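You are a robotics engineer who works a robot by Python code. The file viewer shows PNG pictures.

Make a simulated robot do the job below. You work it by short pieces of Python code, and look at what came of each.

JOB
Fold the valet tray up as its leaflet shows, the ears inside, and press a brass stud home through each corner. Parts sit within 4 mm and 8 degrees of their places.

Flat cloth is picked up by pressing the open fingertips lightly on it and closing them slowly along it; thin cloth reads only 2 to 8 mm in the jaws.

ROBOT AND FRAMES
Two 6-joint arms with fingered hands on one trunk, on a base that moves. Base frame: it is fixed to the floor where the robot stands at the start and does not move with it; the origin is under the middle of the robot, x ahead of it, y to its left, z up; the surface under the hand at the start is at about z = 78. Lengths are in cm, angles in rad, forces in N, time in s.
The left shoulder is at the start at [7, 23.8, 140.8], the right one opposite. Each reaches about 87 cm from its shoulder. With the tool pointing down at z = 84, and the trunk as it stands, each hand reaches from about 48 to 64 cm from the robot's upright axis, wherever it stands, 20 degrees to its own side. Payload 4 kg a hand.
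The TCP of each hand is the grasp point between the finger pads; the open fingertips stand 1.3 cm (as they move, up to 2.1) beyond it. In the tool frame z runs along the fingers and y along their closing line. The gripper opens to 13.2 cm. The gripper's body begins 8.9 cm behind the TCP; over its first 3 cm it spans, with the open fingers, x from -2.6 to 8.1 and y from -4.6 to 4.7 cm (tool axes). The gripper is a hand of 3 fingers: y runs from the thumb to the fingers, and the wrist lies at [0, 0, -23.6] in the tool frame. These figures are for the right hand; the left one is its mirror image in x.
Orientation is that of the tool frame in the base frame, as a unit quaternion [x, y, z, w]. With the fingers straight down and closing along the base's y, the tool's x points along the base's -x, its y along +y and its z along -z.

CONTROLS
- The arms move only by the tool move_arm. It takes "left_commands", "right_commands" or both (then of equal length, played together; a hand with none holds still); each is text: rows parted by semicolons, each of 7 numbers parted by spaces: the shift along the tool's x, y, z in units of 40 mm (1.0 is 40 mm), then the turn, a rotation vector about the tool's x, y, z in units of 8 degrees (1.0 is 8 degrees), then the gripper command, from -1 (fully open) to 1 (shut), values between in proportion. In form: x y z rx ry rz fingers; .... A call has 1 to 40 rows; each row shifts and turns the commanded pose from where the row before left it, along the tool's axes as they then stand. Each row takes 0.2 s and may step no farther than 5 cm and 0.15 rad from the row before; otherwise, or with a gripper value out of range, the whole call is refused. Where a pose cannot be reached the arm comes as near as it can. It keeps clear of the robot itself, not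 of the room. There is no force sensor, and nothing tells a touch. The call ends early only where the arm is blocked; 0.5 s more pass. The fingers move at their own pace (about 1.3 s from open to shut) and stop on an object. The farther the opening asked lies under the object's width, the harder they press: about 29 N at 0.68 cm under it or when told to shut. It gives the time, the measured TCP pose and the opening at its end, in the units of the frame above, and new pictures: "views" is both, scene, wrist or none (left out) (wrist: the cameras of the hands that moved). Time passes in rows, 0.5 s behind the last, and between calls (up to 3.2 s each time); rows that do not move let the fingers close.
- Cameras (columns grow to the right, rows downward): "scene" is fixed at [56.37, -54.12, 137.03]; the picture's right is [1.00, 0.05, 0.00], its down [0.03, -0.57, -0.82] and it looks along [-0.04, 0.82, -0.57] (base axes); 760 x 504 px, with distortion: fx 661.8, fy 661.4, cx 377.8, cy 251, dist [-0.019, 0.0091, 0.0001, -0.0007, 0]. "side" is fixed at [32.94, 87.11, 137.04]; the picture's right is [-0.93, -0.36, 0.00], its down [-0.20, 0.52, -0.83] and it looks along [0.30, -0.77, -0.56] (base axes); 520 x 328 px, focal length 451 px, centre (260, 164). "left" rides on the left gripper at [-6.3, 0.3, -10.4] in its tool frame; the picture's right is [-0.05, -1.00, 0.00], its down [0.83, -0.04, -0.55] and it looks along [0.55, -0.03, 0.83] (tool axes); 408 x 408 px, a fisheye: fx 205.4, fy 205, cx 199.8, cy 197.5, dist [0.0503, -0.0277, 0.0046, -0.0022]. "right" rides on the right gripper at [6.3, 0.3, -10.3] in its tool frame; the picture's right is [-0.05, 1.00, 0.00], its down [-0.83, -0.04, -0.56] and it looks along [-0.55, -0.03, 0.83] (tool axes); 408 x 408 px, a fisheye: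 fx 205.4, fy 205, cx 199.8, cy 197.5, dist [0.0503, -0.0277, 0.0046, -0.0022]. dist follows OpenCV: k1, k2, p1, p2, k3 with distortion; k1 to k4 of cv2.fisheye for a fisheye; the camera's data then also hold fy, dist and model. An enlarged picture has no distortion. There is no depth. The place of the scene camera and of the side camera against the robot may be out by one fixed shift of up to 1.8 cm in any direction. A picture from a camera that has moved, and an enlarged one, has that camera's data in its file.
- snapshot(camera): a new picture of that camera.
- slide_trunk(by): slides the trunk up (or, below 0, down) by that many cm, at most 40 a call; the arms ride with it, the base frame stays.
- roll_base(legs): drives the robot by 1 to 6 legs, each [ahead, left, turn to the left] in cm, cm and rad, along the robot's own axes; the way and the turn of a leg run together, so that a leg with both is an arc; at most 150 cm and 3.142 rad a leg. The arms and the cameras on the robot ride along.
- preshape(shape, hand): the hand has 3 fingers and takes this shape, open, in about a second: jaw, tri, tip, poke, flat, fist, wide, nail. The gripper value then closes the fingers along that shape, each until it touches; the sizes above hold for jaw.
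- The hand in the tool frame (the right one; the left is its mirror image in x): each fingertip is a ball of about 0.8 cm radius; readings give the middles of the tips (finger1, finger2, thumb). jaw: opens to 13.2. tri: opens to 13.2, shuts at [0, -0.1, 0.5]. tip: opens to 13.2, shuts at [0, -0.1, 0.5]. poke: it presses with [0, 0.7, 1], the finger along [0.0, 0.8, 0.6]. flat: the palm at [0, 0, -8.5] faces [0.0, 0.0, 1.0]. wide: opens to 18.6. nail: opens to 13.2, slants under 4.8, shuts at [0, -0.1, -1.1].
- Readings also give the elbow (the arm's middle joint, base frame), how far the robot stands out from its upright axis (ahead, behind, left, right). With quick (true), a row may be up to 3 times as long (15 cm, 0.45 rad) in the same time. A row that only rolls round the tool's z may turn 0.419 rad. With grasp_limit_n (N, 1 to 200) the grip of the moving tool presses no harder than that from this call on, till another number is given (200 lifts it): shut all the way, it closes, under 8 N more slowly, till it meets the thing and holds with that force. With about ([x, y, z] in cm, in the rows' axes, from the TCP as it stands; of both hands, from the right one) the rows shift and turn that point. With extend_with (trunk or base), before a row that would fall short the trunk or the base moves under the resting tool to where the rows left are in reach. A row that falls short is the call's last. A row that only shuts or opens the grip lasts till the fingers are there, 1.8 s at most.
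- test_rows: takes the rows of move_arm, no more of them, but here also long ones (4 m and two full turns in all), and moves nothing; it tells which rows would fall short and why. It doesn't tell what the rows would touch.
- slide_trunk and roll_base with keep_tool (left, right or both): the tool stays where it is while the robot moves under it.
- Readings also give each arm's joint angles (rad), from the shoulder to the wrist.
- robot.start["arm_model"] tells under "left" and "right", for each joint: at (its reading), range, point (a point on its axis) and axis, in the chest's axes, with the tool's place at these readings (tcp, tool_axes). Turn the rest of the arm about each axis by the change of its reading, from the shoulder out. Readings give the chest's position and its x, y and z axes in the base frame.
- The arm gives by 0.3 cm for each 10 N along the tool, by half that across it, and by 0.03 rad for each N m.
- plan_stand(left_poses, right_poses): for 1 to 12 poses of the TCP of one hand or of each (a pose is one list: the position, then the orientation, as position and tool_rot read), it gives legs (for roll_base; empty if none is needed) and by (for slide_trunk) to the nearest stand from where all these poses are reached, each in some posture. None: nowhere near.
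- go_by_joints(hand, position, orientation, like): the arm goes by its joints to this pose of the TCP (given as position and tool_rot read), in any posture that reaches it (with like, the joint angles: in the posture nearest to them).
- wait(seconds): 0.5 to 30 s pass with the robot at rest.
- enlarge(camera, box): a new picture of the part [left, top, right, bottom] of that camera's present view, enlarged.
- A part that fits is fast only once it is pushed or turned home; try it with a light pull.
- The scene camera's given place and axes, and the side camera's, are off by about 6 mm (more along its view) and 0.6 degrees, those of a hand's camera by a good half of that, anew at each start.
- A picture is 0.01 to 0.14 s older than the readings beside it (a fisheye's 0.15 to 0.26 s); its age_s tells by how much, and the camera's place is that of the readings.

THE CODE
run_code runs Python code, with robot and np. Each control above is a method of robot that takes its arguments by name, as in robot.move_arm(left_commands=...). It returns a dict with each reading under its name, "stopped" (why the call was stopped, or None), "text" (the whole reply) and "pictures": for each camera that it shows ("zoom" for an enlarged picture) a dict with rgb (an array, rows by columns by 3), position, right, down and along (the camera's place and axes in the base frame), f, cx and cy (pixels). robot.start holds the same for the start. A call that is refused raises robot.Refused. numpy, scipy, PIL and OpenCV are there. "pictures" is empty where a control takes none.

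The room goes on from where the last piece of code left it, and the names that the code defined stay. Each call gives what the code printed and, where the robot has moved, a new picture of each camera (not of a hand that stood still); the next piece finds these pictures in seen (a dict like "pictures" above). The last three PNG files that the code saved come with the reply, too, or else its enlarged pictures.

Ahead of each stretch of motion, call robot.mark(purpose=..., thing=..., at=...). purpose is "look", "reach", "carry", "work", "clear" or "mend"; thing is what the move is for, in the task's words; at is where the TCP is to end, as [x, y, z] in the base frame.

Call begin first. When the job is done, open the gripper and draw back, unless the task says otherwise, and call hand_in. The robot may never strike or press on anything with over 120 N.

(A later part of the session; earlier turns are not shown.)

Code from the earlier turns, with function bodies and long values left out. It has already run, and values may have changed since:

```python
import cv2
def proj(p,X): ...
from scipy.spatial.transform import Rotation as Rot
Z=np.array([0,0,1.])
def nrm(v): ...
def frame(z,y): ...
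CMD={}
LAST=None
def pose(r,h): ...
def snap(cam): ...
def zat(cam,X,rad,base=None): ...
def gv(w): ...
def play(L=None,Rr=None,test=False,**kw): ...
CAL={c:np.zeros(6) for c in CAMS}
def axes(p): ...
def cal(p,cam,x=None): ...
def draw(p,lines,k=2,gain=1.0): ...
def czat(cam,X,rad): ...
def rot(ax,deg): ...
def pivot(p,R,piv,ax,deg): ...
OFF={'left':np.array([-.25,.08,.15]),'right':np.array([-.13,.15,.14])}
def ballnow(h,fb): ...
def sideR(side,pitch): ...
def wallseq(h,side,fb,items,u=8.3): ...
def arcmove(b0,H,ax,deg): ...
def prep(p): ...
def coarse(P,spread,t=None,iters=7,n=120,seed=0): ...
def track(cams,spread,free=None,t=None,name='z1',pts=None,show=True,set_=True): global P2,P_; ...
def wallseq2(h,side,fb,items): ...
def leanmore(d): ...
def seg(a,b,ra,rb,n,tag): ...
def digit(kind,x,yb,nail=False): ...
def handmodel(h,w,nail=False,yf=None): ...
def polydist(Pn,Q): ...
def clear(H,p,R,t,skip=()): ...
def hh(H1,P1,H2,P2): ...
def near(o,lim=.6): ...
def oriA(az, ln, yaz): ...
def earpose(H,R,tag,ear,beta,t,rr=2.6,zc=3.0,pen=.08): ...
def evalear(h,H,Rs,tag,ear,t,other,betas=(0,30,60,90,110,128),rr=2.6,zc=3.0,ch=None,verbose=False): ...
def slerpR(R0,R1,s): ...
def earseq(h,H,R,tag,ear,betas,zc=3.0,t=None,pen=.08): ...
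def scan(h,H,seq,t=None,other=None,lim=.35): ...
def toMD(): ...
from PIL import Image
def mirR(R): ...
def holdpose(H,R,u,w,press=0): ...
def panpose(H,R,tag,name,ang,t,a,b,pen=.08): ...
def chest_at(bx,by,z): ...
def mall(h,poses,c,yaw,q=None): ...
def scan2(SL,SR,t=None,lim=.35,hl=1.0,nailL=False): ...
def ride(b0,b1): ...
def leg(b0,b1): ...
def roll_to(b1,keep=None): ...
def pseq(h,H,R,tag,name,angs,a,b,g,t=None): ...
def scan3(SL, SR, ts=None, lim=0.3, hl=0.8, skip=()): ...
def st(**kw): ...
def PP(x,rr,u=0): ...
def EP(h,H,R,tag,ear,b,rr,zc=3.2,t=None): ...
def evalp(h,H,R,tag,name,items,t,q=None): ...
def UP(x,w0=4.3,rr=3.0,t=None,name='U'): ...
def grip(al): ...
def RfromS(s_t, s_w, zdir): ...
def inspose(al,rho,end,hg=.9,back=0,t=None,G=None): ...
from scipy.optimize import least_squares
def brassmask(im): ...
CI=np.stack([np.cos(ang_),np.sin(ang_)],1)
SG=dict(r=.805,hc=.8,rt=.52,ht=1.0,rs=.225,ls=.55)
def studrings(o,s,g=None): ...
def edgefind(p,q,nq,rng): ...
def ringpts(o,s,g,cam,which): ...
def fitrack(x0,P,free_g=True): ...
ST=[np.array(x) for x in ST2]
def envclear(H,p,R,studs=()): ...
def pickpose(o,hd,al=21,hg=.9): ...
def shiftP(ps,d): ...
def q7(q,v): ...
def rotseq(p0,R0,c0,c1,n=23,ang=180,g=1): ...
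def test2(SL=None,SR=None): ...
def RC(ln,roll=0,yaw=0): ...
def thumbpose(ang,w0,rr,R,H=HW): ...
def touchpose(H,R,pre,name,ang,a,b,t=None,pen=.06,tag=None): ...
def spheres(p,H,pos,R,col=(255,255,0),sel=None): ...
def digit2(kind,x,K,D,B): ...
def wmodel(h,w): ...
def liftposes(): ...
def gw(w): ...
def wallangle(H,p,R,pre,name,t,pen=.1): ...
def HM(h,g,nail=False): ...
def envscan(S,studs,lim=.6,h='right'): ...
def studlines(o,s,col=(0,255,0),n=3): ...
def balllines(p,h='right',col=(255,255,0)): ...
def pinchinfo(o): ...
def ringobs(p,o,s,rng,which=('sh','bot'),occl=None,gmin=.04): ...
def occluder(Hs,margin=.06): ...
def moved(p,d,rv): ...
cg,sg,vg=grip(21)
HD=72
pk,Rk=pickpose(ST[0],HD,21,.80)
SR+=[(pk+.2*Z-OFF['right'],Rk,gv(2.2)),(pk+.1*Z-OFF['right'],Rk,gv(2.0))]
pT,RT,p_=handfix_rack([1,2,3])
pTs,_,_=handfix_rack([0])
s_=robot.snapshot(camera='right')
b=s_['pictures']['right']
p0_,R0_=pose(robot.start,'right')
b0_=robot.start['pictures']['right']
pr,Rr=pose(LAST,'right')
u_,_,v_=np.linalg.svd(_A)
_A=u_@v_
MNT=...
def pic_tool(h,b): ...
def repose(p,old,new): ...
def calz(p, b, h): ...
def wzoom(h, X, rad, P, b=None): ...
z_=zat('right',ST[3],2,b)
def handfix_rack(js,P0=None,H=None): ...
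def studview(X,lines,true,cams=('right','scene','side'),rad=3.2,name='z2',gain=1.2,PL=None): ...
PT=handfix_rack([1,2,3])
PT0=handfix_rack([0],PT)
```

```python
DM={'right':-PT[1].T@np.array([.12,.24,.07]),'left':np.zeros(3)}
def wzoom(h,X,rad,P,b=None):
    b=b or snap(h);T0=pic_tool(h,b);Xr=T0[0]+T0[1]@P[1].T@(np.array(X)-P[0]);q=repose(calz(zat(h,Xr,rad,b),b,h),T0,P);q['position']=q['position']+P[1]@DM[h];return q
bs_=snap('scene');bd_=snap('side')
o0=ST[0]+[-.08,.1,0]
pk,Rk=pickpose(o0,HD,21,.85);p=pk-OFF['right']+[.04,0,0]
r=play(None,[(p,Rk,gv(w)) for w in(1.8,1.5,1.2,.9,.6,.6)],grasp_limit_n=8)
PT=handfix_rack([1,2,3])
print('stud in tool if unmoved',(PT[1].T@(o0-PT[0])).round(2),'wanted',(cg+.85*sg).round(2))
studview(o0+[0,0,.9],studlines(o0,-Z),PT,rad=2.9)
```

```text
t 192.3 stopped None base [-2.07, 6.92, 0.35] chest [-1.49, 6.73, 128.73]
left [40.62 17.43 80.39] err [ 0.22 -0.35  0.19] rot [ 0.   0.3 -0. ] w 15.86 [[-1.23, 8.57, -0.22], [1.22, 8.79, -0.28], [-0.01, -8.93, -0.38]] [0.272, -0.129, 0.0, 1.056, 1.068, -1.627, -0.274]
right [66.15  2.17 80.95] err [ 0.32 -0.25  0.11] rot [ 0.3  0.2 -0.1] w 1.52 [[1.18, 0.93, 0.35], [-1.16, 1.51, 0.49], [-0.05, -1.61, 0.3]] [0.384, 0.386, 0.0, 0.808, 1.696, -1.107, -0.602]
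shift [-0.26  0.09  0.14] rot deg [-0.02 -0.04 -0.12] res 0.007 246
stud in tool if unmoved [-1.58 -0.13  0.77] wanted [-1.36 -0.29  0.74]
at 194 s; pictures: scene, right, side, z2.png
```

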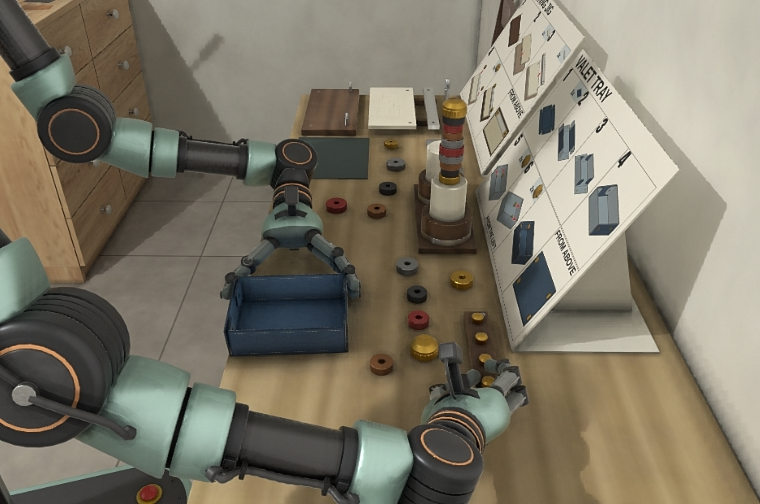

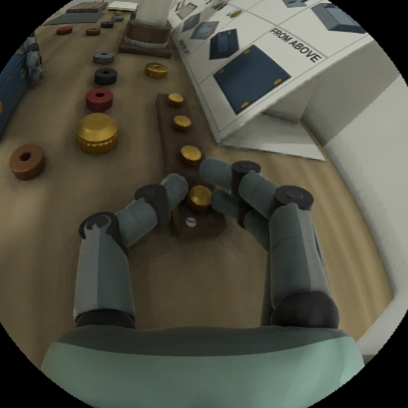

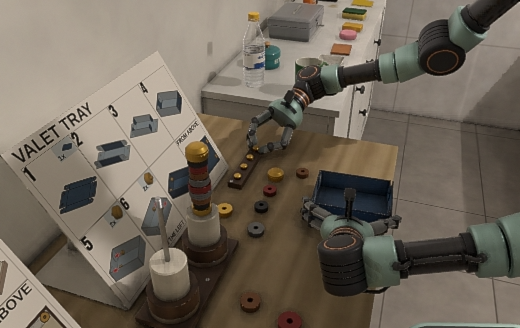

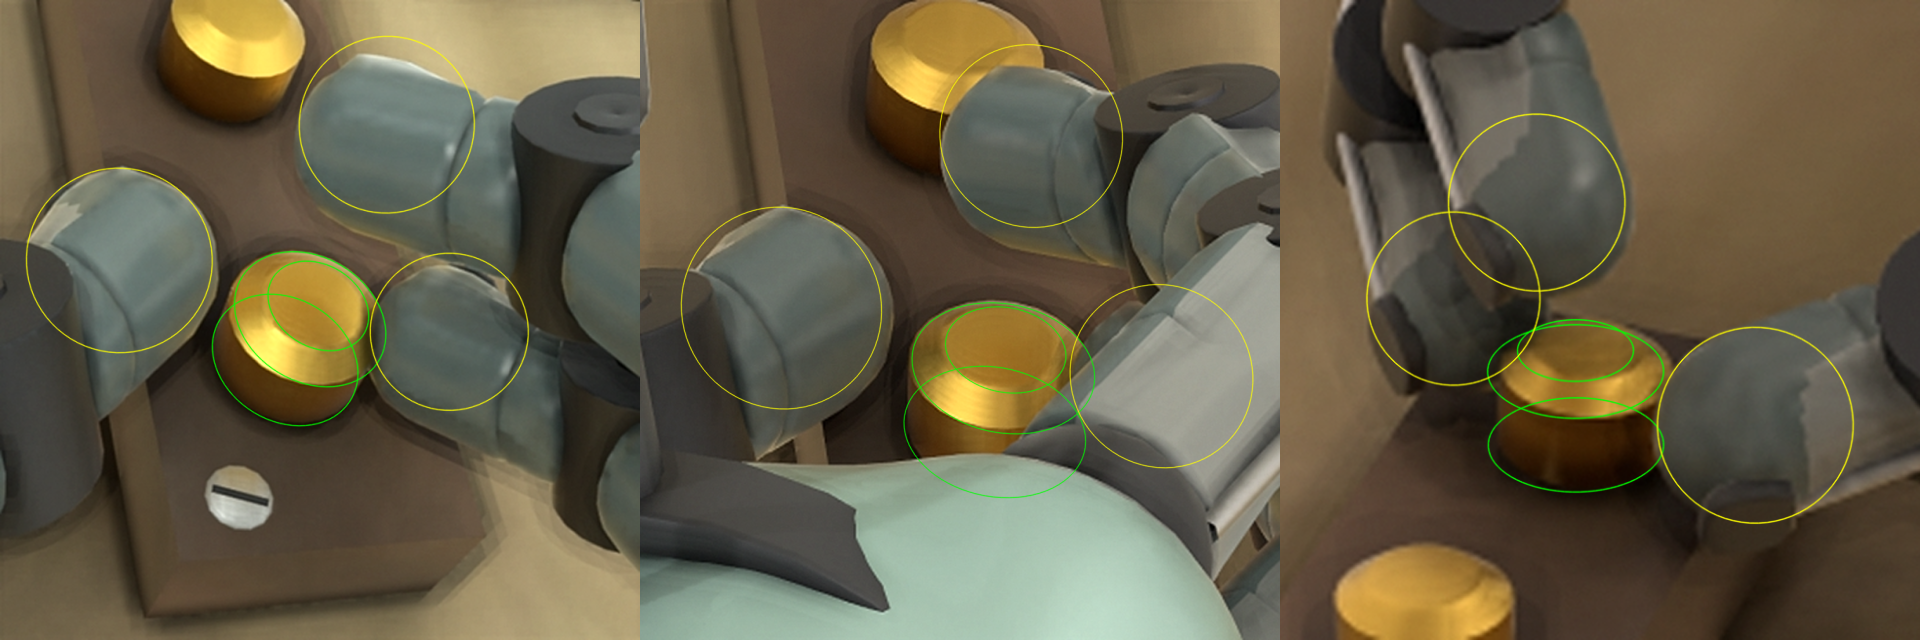

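```python
th_=np.array(LAST['right_fingertips'])[2]@PT[1].T+PT[0];ims=[]
for c,rad in(('left',3.2),('side',2.2),('scene',2.0),('right',2.0)):
    p=wzoom(c,th_-.4*Z,rad,PT) if c=='right' else czat(c,th_-.4*Z,rad)
    im=np.clip(255*(p['rgb']/255.)**.6,0,255).astype(np.uint8);h,w=im.shape[:2];m=min(h,w);ims.append(cv2.resize(im[(h-m)//2:(h+m)//2,(w-m)//2:(w+m)//2],(700,700),interpolation=cv2.INTER_CUBIC))
Image.fromarray(np.vstack([np.hstack(ims[:2]),np.hstack(ims[2:])])).save('z1.png');print(th_.round(2),o0)
```

```text
[64.66  2.87 80.33] [66.5689757   2.39259794 79.40550366]
at 196 s; pictures: z1.png
```

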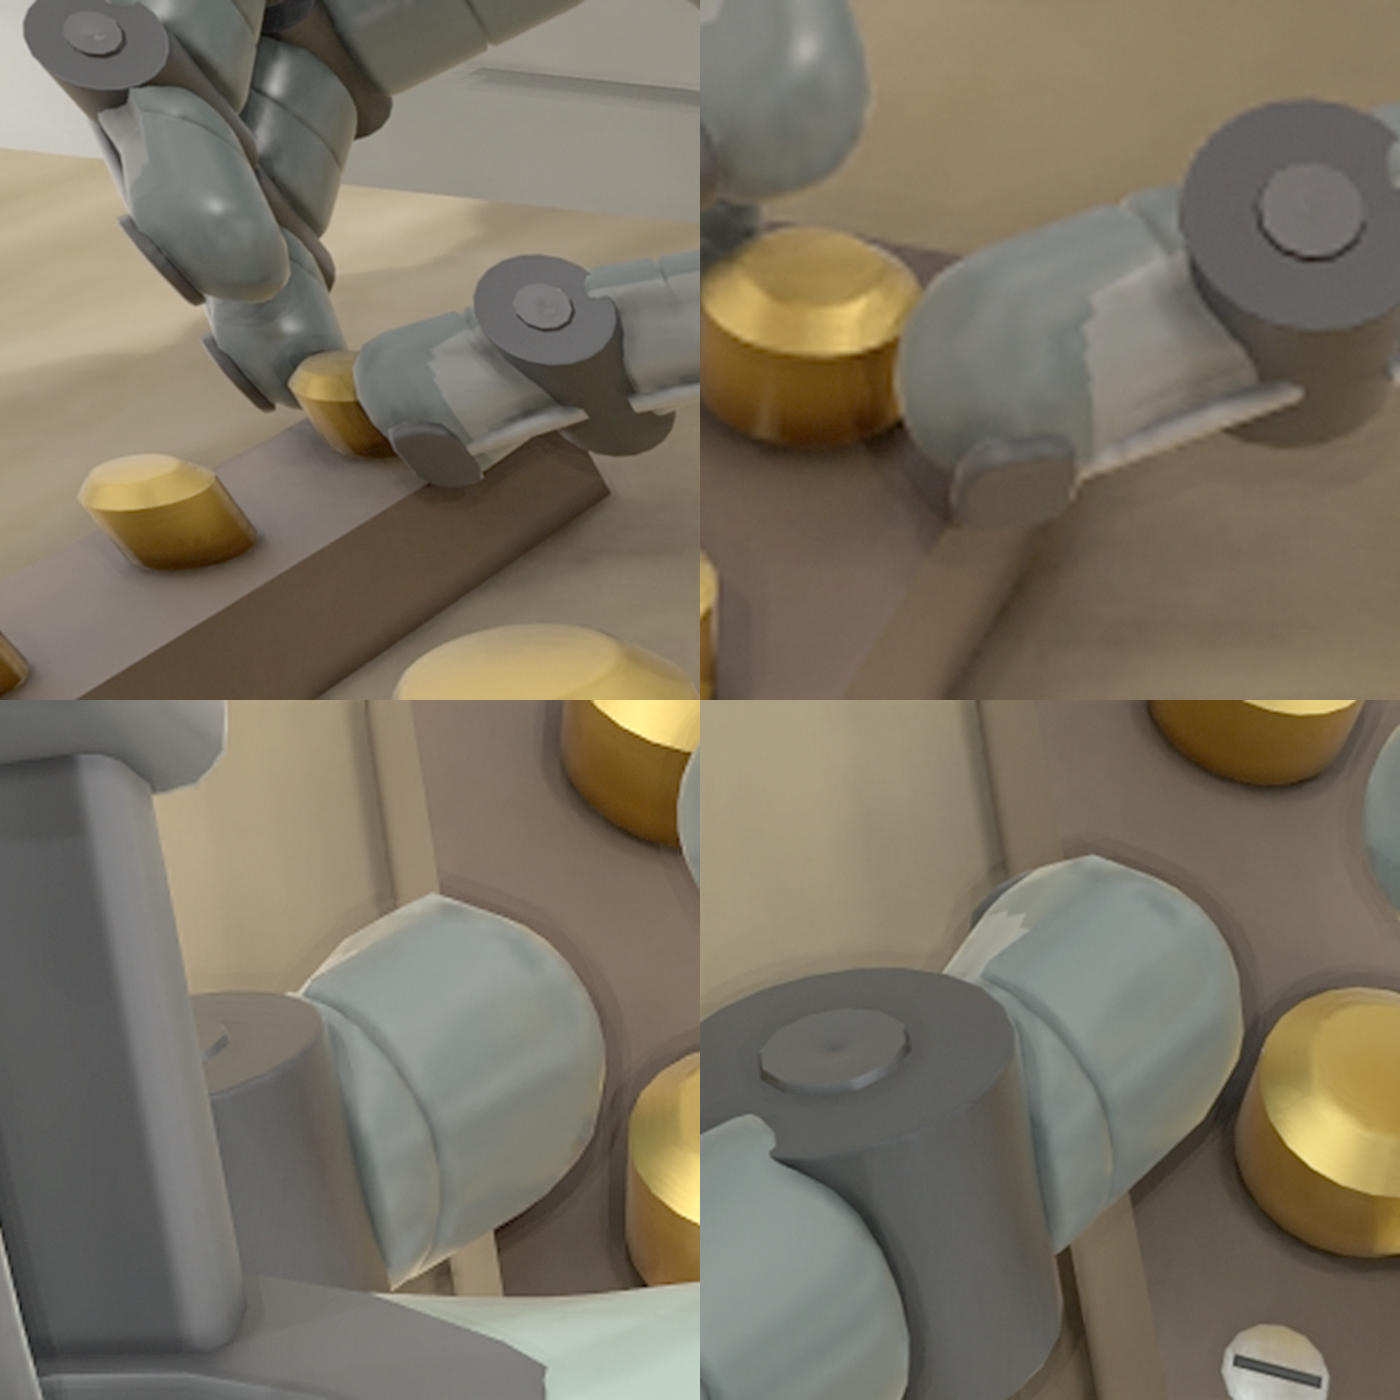

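```python
def grip(al,dh=.12):
    th_=np.array([0,-1.52,.33]);f_=np.array([-1.2,1.42,.48]);v=nrm(f_-th_)
    z=nrm(np.array([0,0,1.])-v*v[2]);q=np.cross(v,z);q*=-np.sign(q[0])
    s=nrm(np.cos(np.radians(al))*q+np.sin(np.radians(al))*z+v*dh/3.18);vh=nrm(v-s*(v@s))
    return th_+vh*1.68,s,vh     # point on the stud's axis at the thumb's height
cg,sg,vg=grip(21)
o0=ST[0]+[-.12,.1,0]
pk,Rk=pickpose(o0,74,21,.96);p=pk-OFF['right']+.13*(Rk@vg)
pc,Rc=CMD['right']
r=play(None,[(pc+.1*Z,Rc,gv(2.0)),(p,Rk,gv(1.95))])
PT=handfix_rack([1,2,3]);PT0=handfix_rack([0],PT);o0=ST[0]+(PT[0]-PT0[0])*[1,1,0]
def pinchinfo(o,P):
    t=np.array(LAST['right_fingertips'])@P[1].T+P[0];c=(t[1]+t[2])/2;v=nrm(t[1]-t[2]);n=np.cross(v,Z)
    print('finger,thumb heights',(t[1:,2]-o[2]).round(2),'radial',np.hypot(*(t[1:,:2]-o[:2]).T).round(2),'across',round((o-c)@n,2),'n',n.round(2))
pinchinfo(o0,PT);print(o0.round(2))
studview(o0+[0,0,.9],studlines(o0,-Z),PT,rad=2.9)
```

```text
t 199.3 stopped None base [-2.07, 6.92, 0.35] chest [-1.41, 6.73, 128.73]
left [40.66 17.43 80.38] err [ 0.26 -0.35  0.18] rot [ 0.   0.3 -0. ] w 15.86 [[-1.23, 8.57, -0.22], [1.22, 8.79, -0.28], [-0.01, -8.93, -0.38]] [0.271, -0.129, 0.0, 1.058, 1.068, -1.627, -0.274]
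right [66.42  2.17 81.06] err [ 0.52 -0.24  0.17] rot [ 0.2 -0.2  0. ] w 1.95 [[1.23, 1.71, 0.51], [-1.1, 1.72, 0.62], [0.0, -1.91, 0.46]] [0.438, 0.386, 0.0, 0.728, 1.688, -1.157, -0.607]
shift [-0.06  0.06  0.17] rot deg [-0.16 -0.06 -0.17] res 0.007 246
shift [ 0.04 -0.12  0.07] rot deg [-0.02 -0.   -0.  ] res 0.004 86
finger,thumb heights [1.15 0.95] radial [1.75 2.05] across 0.15 n [-0.22 -0.98  0.  ]
[66.6   2.41 79.41]
at 199 s; pictures: scene, right, side, z2.png
```

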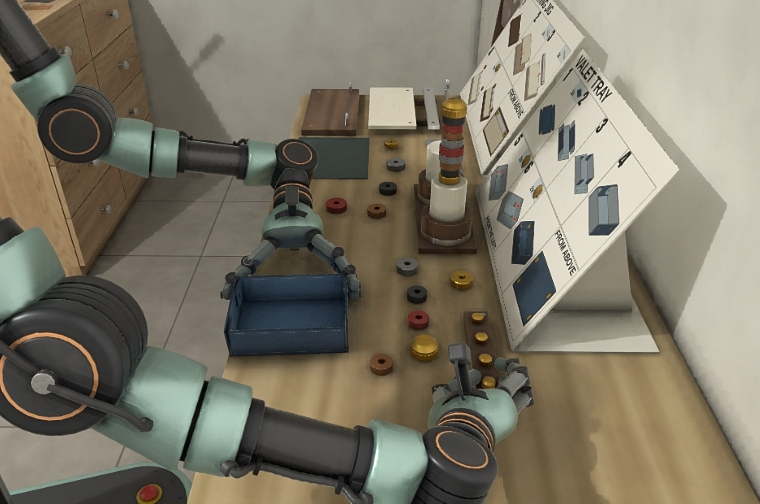

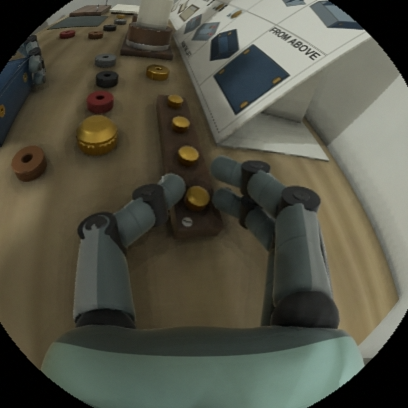

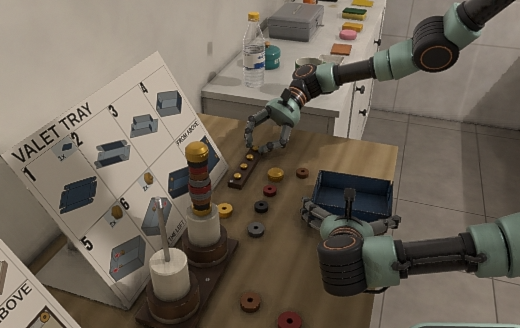

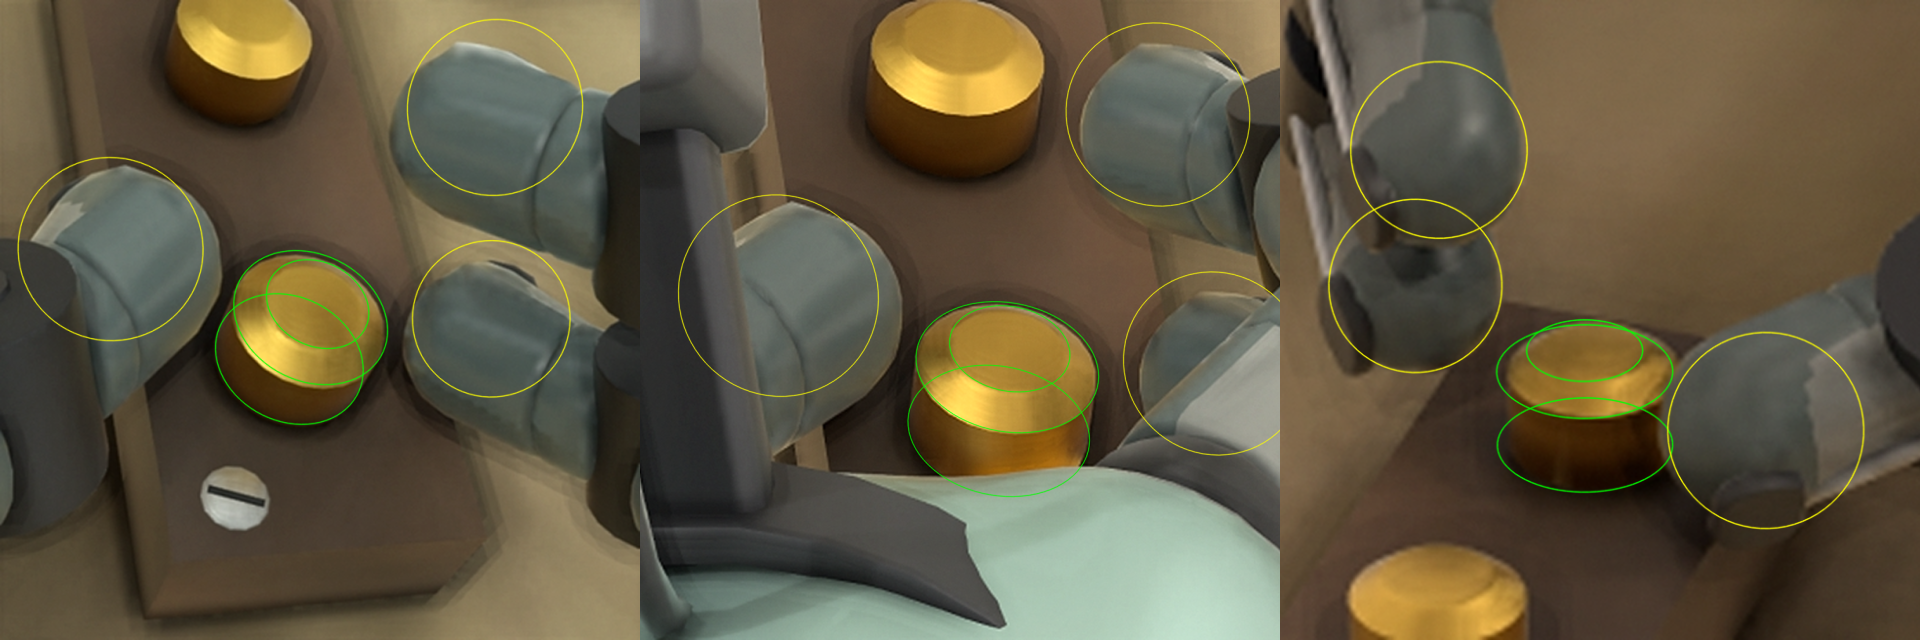

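```python
pc,Rc=CMD['right']
r=play(None,[(pc+[.02,-.05,.02],Rc,gv(.6))],grasp_limit_n=7)
PT=handfix_rack([1,2,3])
pinchinfo(o0,PT)
studview(o0+[0,0,.9],studlines(o0,-Z),PT,rad=2.6)
```

```text
t 200.4 stopped None base [-2.07, 6.92, 0.35] chest [-1.44, 6.73, 128.73]
left [40.64 17.43 80.38] err [ 0.24 -0.35  0.18] rot [ 0.   0.3 -0. ] w 15.86 [[-1.23, 8.57, -0.22], [1.22, 8.79, -0.28], [-0.01, -8.93, -0.38]] [0.271, -0.129, 0.0, 1.058, 1.066, -1.627, -0.272]
right [66.41  2.28 81.18] err [ 0.49 -0.08  0.27] rot [ 0.1 -0.1  0.3] w 0.98 [[1.25, 0.66, 0.44], [-1.26, 1.27, 0.52], [0.02, -1.19, 0.33]] [0.431, 0.387, 0.0, 0.74, 1.688, -1.155, -0.602]
shift [-0.1   0.05  0.21] rot deg [-0.11 -0.05  0.11] res 0.007 246
finger,thumb heights [0.96 1.32] radial [1.36 1.4 ] across -0.03 n [-0.25 -0.96  0.  ]
at 200 s; pictures: scene, right, side, z2.png
```

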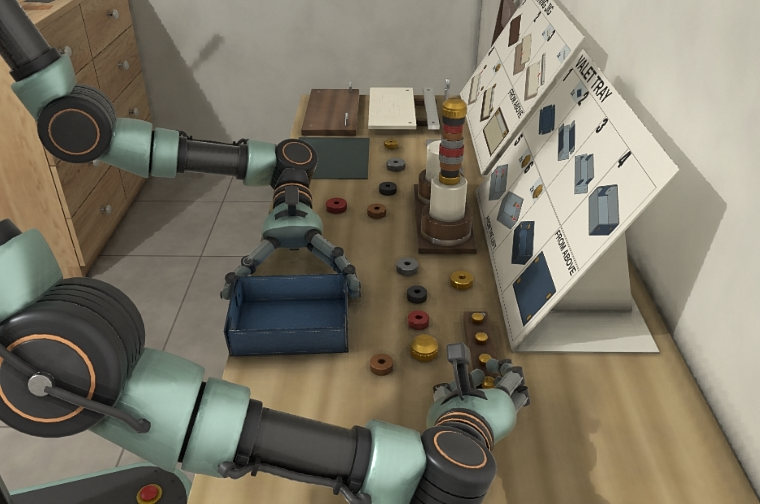

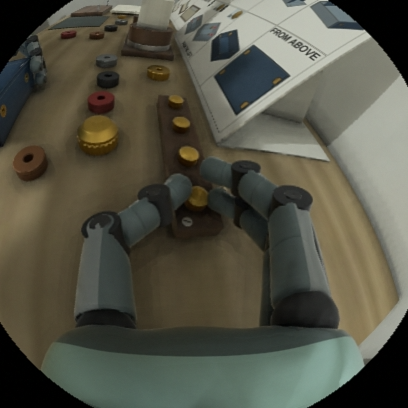

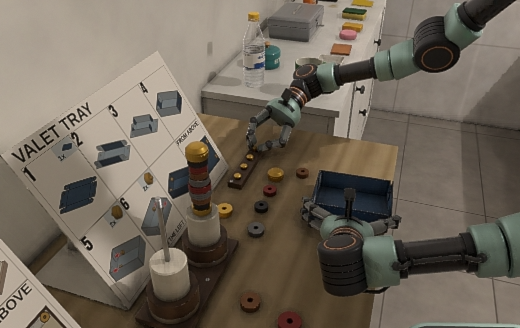

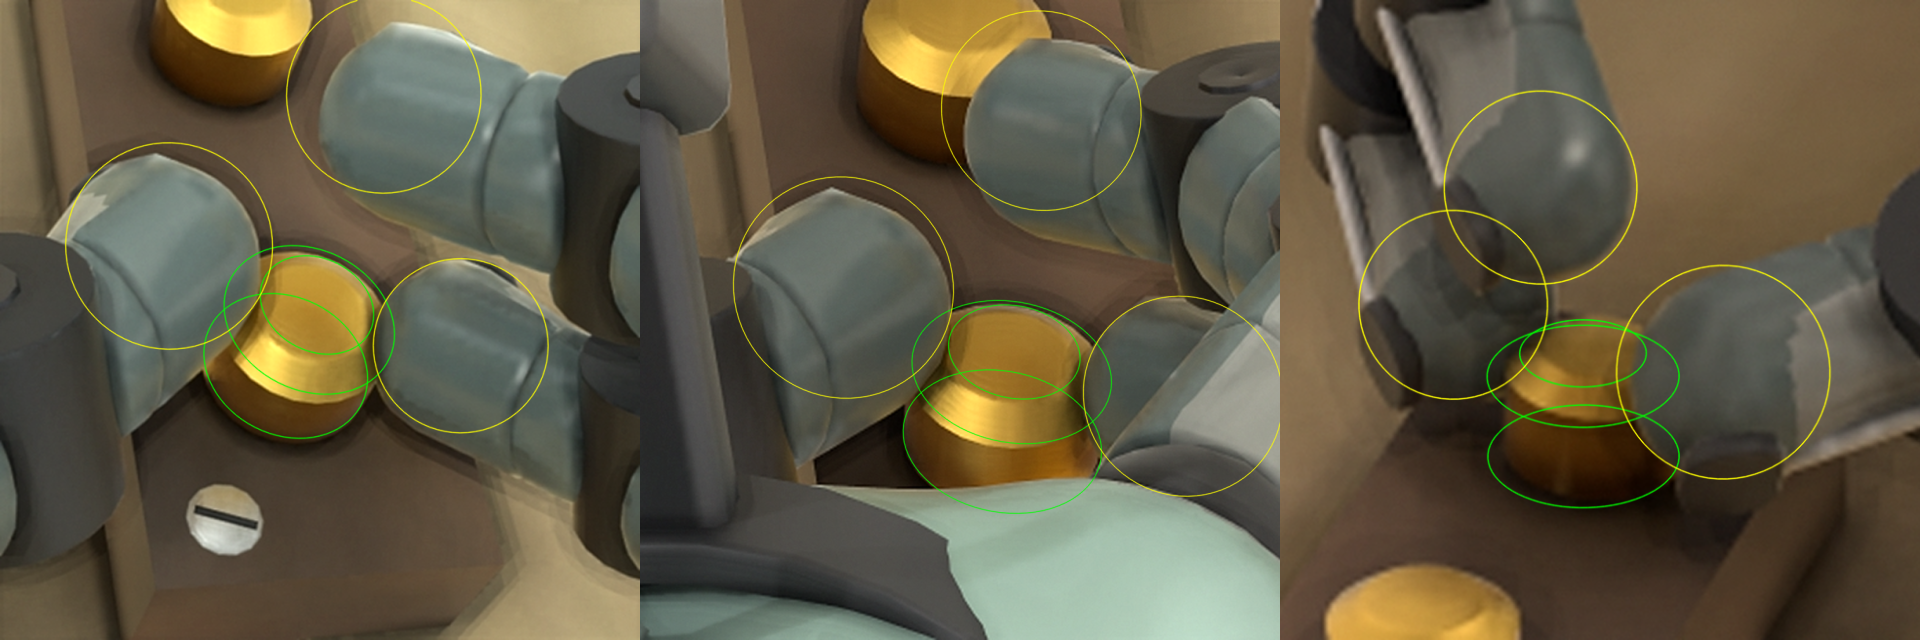

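```python
pc,Rc=CMD['right'];nrm_=np.cross(Rc@vg,Z);ax=nrm(nrm_)
if (rot(ax,3)@(-Rc@vg))[2]>(-Rc@vg)[2]: ax=-ax
piv=o0+.95*Z-OFF['right']
S=[(*pivot(pc,Rc,piv,ax,2.7*s_),gv(.6)) for s_ in(.5,1)];S=[(S[0][0]-.18*Z,S[0][1],gv(.6)),(S[1][0]-.4*Z+[.04,0,0],S[1][1],gv(.6))]
r=play(None,S)
PT=handfix_rack([1,2,3])
pinchinfo(o0,PT)
studview(o0+[0,0,.9],studlines(o0,-Z),PT,rad=2.6)
```

```text
t 201.3 stopped None base [-2.08, 6.91, 0.35] chest [-1.67, 6.69, 128.79]
left [40.58 17.41 80.4 ] err [ 0.18 -0.37  0.2 ] rot [0.1 0.3 0.1] w 15.86 [[-1.23, 8.57, -0.22], [1.22, 8.79, -0.28], [-0.01, -8.93, -0.38]] [0.272, -0.127, 0.0, 1.054, 1.068, -1.627, -0.274]
right [66.37  2.21 80.93] err [ 0.44 -0.15  0.43] rot [0.3 0.2 0.2] w 0.89 [[1.23, 0.79, 0.36], [-1.19, 1.27, 0.59], [-0.01, -1.37, 0.3]] [0.431, 0.384, 0.0, 0.73, 1.696, -1.141, -0.653]
shift [-0.02 -0.29  0.25] rot deg [ 0.06 -0.13 -0.03] res 0.016 177
finger,thumb heights [0.7  0.81] radial [1.57 1.41] across -0.32 n [-0.2  -0.98  0.  ]
at 201 s; pictures: scene, right, side, z2.png
```

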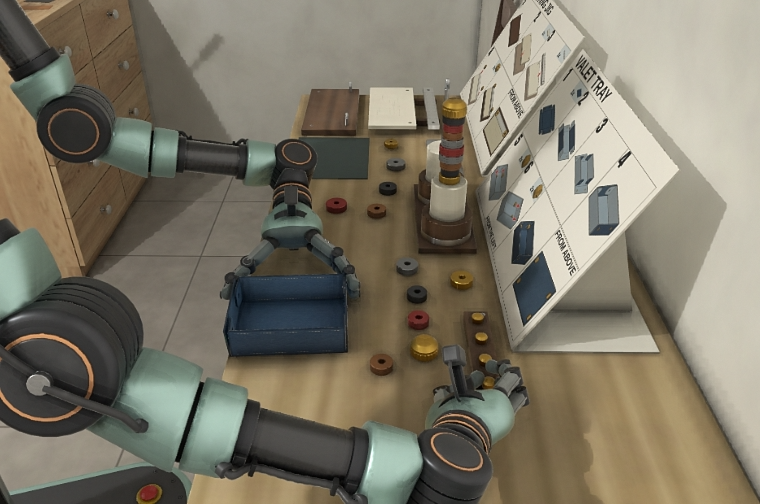

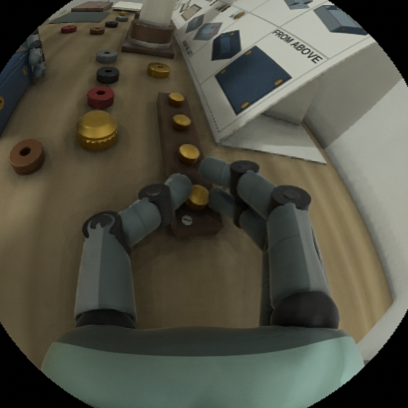

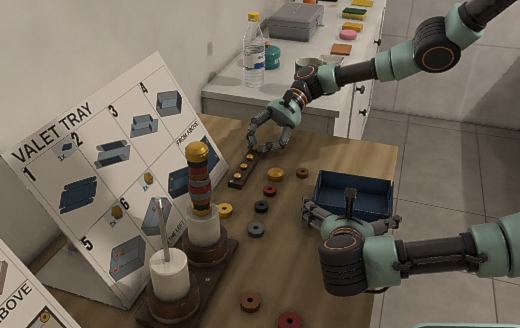

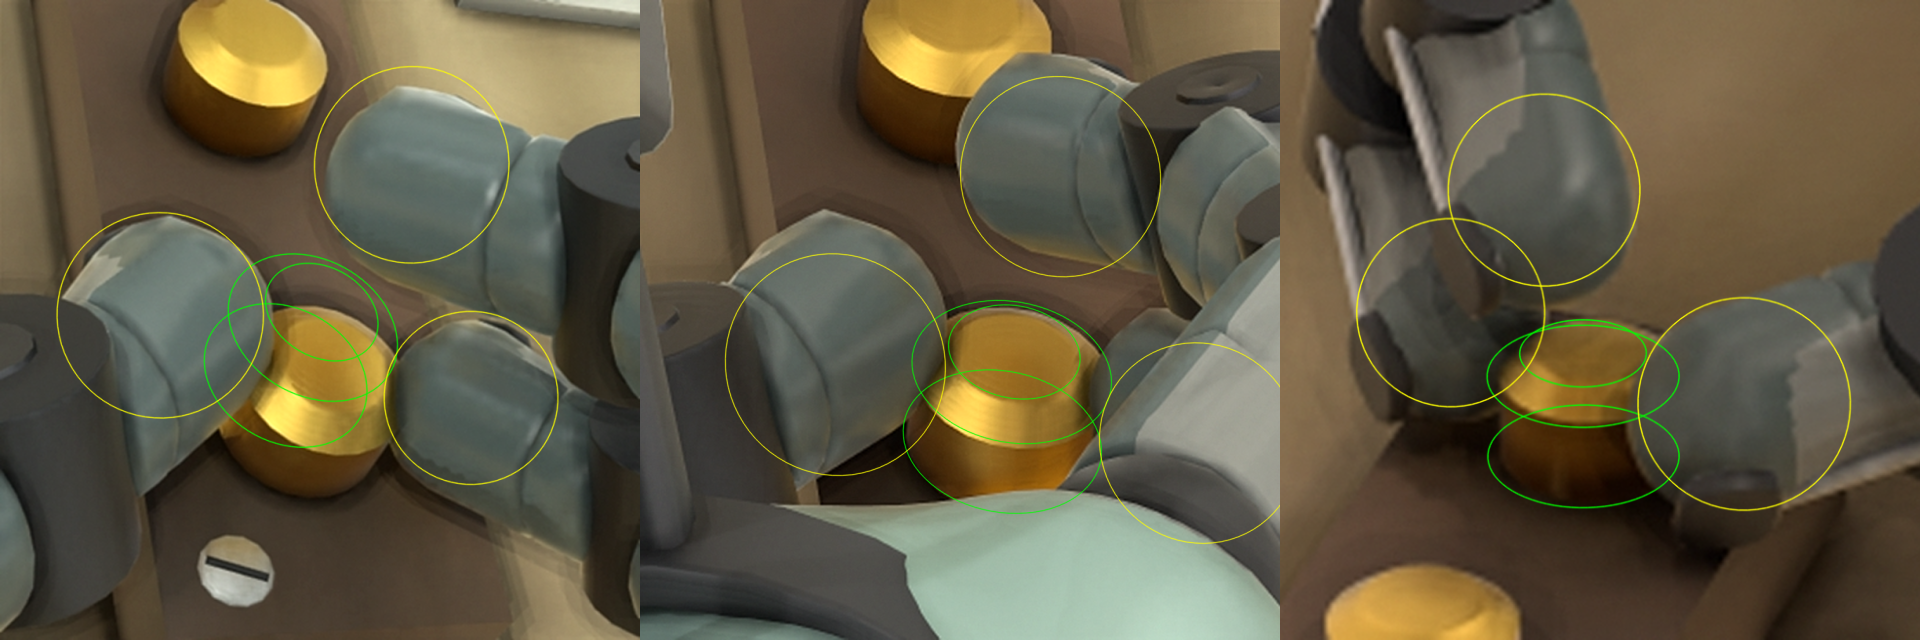

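```python
def handfix(js,starts=((0,0,.1),(0,0,.35))):
    import io,contextlib
    best=None
    for d in starts:
        buf=io.StringIO()
        with contextlib.redirect_stdout(buf): P=handfix_rack(js,(CMD['right'][0]+OFF['right']+d,CMD['right'][1]))
        s=buf.getvalue();res=float(s.split('res')[1].split()[0]);n=int(s.split()[-1])
        if best is None or res/n<best[0]: best=(res/n,P,s)
    print('hand - cmd',(best[1][0]-CMD['right'][0]-OFF['right']).round(2),best[2].split('rot')[1].strip());return best[1]
PT=handfix([1,2,3]);pinchinfo(o0,PT)
studview(o0+[0,0,.9],studlines(o0,-Z),PT,rad=2.6)
```

```text
hand - cmd [-0.15  0.05  0.45] deg [ 0.01 -0.03  0.1 ] res 0.007 246
finger,thumb heights [0.9  1.01] radial [1.34 1.57] across -0.01 n [-0.2  -0.98  0.  ]
at 201 s; pictures: z2.png
```

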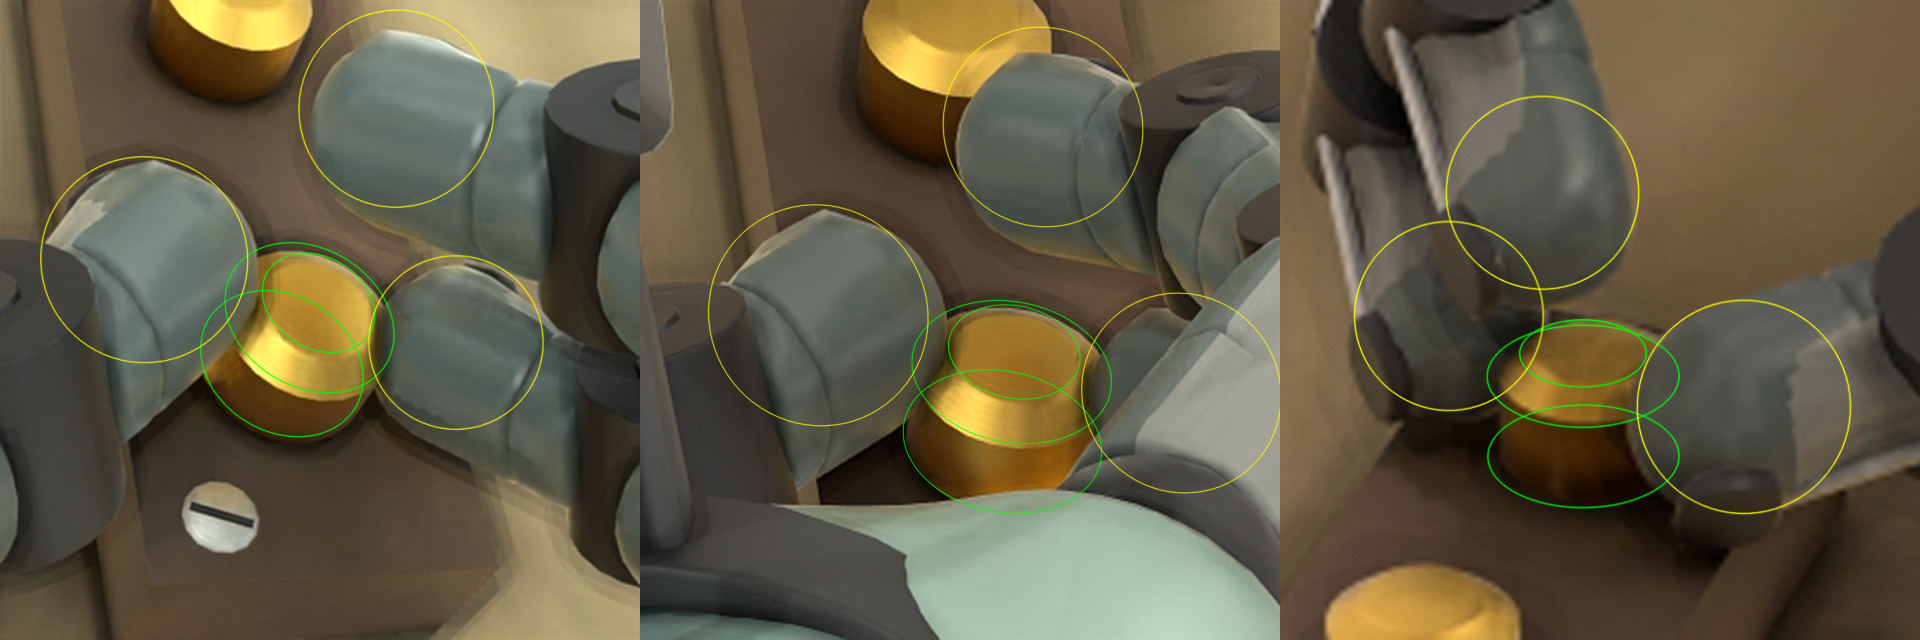

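```python
pc,Rc=CMD['right'];PT_pick=PT
robot.mark(purpose='carry',thing='first brass stud',at=(pc+1.7*Z+OFF['right']).round(1).tolist())
r=play(None,[(pc+z*Z+[-.05,.02,0],Rc,gv(.6)) for z in(.3,.65,1.15,1.7)])
PT=handfix([1,2,3],((0,0,.1),));o1=PT[0]+PT[1]@PT_pick[1].T@(o0-PT_pick[0])
studview(o1+[0,0,.4],studlines(o1,-Z,n=4),PT,rad=2.6,cams=('right','left','side'))
```

```text
t 202.5 stopped None base [-2.07, 6.92, 0.35] chest [-1.47, 6.57, 128.76]
left [40.64 17.42 80.39] err [ 0.24 -0.36  0.19] rot [ 0.   0.3 -0. ] w 15.86 [[-1.23, 8.57, -0.22], [1.22, 8.79, -0.28], [-0.01, -8.93, -0.38]] [0.271, -0.129, 0.0, 1.058, 1.068, -1.627, -0.272]
right [66.32  2.19 82.36] err [ 0.44 -0.19  0.16] rot [0.2 0.3 0.2] w 0.81 [[1.19, 0.92, 0.38], [-1.19, 1.17, 0.59], [-0.01, -1.43, 0.38]] [0.387, 0.4, 0.0, 0.845, 1.682, -1.131, -0.569]
hand - cmd [-0.16  0.09  0.06] deg [-0.19  0.02  0.04] res 0.007 223
at 203 s; pictures: scene, right, side, z2.png
```

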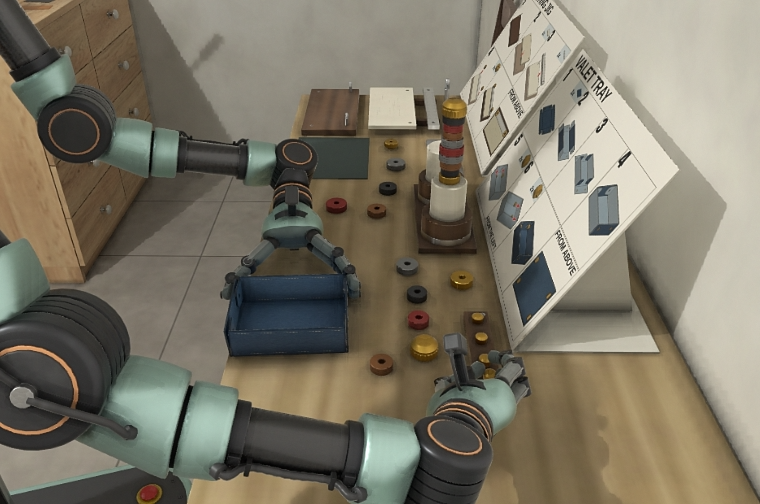

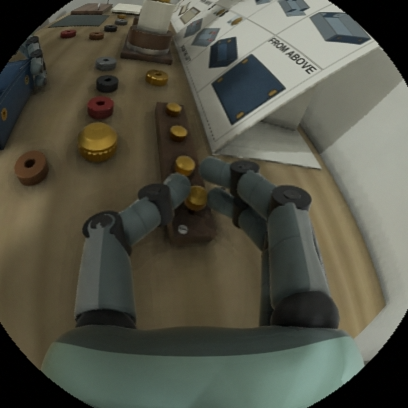

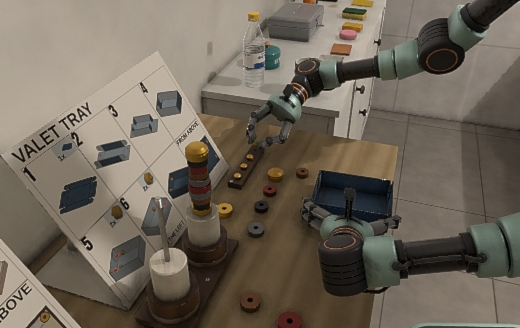

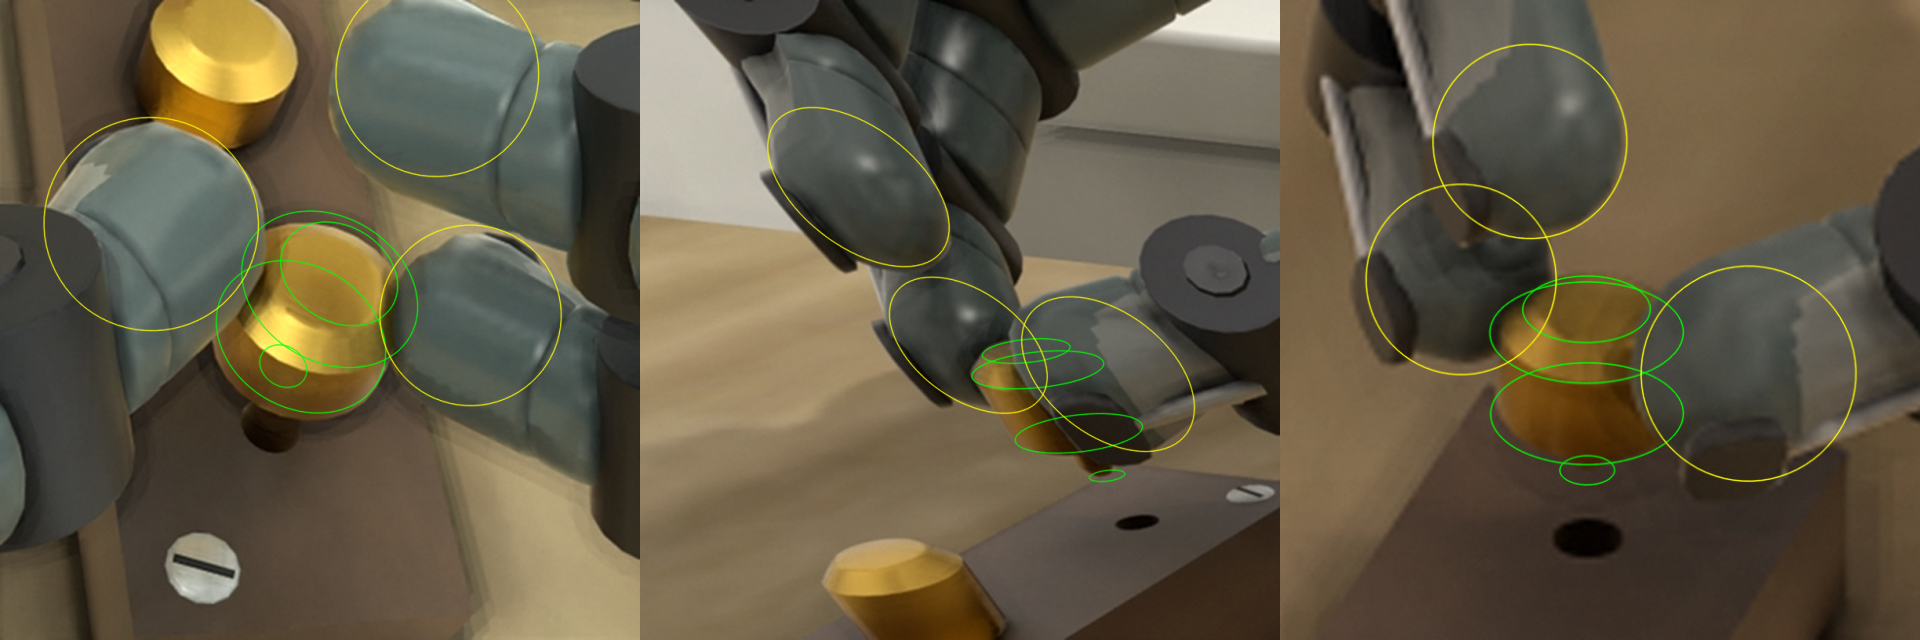

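```python
HGs=handmodel('right',1.15,yf=(.9,1.3))
def studfeat(o,s,cam):
    A=frame(s,o-cam);e=CI[:,0:1]*A[:,1]+CI[:,1:2]*A[:,0];g=SG;F=[]
    v=nrm(cam-o);top=(v@-s)
    # shoulder ring: all round where the chamfer or the side faces the camera; lower rim on the near side; outline of the side
    F.append((o-g['hc']*s+g['r']*e,(e@v*.62+top*.78>.12)|(e@v>.1),1.))
    F.append((o+g['r']*e,(e@v>.2) if top>0 else np.ones(72,bool),.6))
    F.append((o-g['ht']*s+g['rt']*e,(e@v*.62+top*.78<.0)&(top>0),.6))
    for sg_ in(1,-1): F.append((o+sg_*g['r']*A[:,0]-np.linspace(.08,.7,10)[:,None]*s,np.ones(10,bool),.8))
    return F
def fitstud(P,o,s,occl,rngs=(.2,.1,.06),so=.2,ss=.1,quiet=False):
    B=frame(s,[.3,.8,.5]);x=np.zeros(5)
    def po(x): s2=nrm(s+B[:,:2]@x[3:]);return o-.8*s+x[:3]+.8*s2,s2
    for p in P: edgefind(p,np.zeros((1,2)),np.ones((1,2)),2)
    for rng in rngs:
        M=[];o_,s_=po(x)
        for p in P:
            sc=p['f']/((o_-p['position'])@p['along']);Hh,Ww=p['rgb'].shape[:2]
            for j,(X,k,wt) in enumerate(studfeat(o_,s_,p['position'])):
                q=proj(p,X);tg=np.gradient(q,axis=0);nq=np.stack([tg[:,1],-tg[:,0]],1);nq/=np.linalg.norm(nq,axis=1)[:,None]+1e-9
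                e,g=edgefind(p,q,nq,rng*sc);k=k&(g>.04)&~occl(p['position'],X)&(q.min(1)>3)&(q[:,0]<Ww-3)&(q[:,1]<Hh-3)
                M.append((p,j,k,e,nq,sc,wt*(1 if sc>50 else .6)))
        def f(x):
            o_,s_=po(x);r=[];Fc={}
            for p,j,k,e,nq,sc,wt in M:
                if not k.any(): continue
                if id(p) not in Fc: Fc[id(p)]=studfeat(o_,s_,p['position'])
                r+=list((((proj(p,Fc[id(p)][j][0])-e)*nq).sum(1)/sc)[k]*wt)
            return np.r_[np.array(r)/(rng/4),x[:3]/so*2,x[3:]/ss*2]
        r_=least_squares(f,x,loss='soft_l1');x=r_.x
    if not quiet: print('stud fit: shift',x[:3].round(2),'tilt deg',np.degrees(x[3:]).round(1),'res',(np.median(abs(r_.fun[:-5]))*rng/4).round(3),[int(sum(m[2].sum() for m in M if m[0] is p)) for p in P])
    return po(x)
def showstud(P,o,s,extra=[],name='z2',size=600,gamma=.75):
    ims=[]
    for p in P:
        q=dict(p,rgb=(255*(p['rgb']/255.)**gamma).astype(np.uint8));im=draw(q,studlines(o,s,n=4)+extra,k=2);h,w=im.shape[:2];m=min(h,w);ims.append(cv2.resize(im[(h-m)//2:(h+m)//2,(w-m)//2:(w+m)//2],(size,size),interpolation=cv2.INTER_AREA))
    if len(ims)==4: Image.fromarray(np.vstack([np.hstack(ims[:2]),np.hstack(ims[2:])])).save(name+'.png')
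    else: Image.fromarray(np.hstack(ims)).save(name+'.png')
X=o1+.4*Z;P=[wzoom('right',X,1.7,PT),czat('scene',X,1.9),czat('side',X,2.2)]
oc=occluder([(HGs,*PT)],.03)
o2,s2=fitstud(P,o1,-Z,oc);o3,s3=fitstud(P[:1],o2,s2,oc)
for o,s in((o2,s2),(o3,s3)): print('in tool: underside',(PT[1].T@(o-PT[0])).round(2),'axis',(PT[1].T@s).round(3),'world axis',s.round(3))
showstud(P+[czat('left',X,2.2)],o2,s2)
```

```text
stud fit: shift [-0.09 -0.08 -0.02] tilt deg [-4.  -0.8] res 0.014 [84, 26, 72]
stud fit: shift [ 0.08  0.13 -0.22] tilt deg [-0.7  1. ] res 0.004 [82]
in tool: underside [-1.51 -0.33  0.7 ] axis [-0.885 -0.317  0.342] world axis [ 0.06  -0.038 -0.998]
in tool: underside [-1.66 -0.35  0.94] axis [-0.884 -0.301  0.357] world axis [ 0.078 -0.027 -0.997]
at 203 s; pictures: z2.png
```

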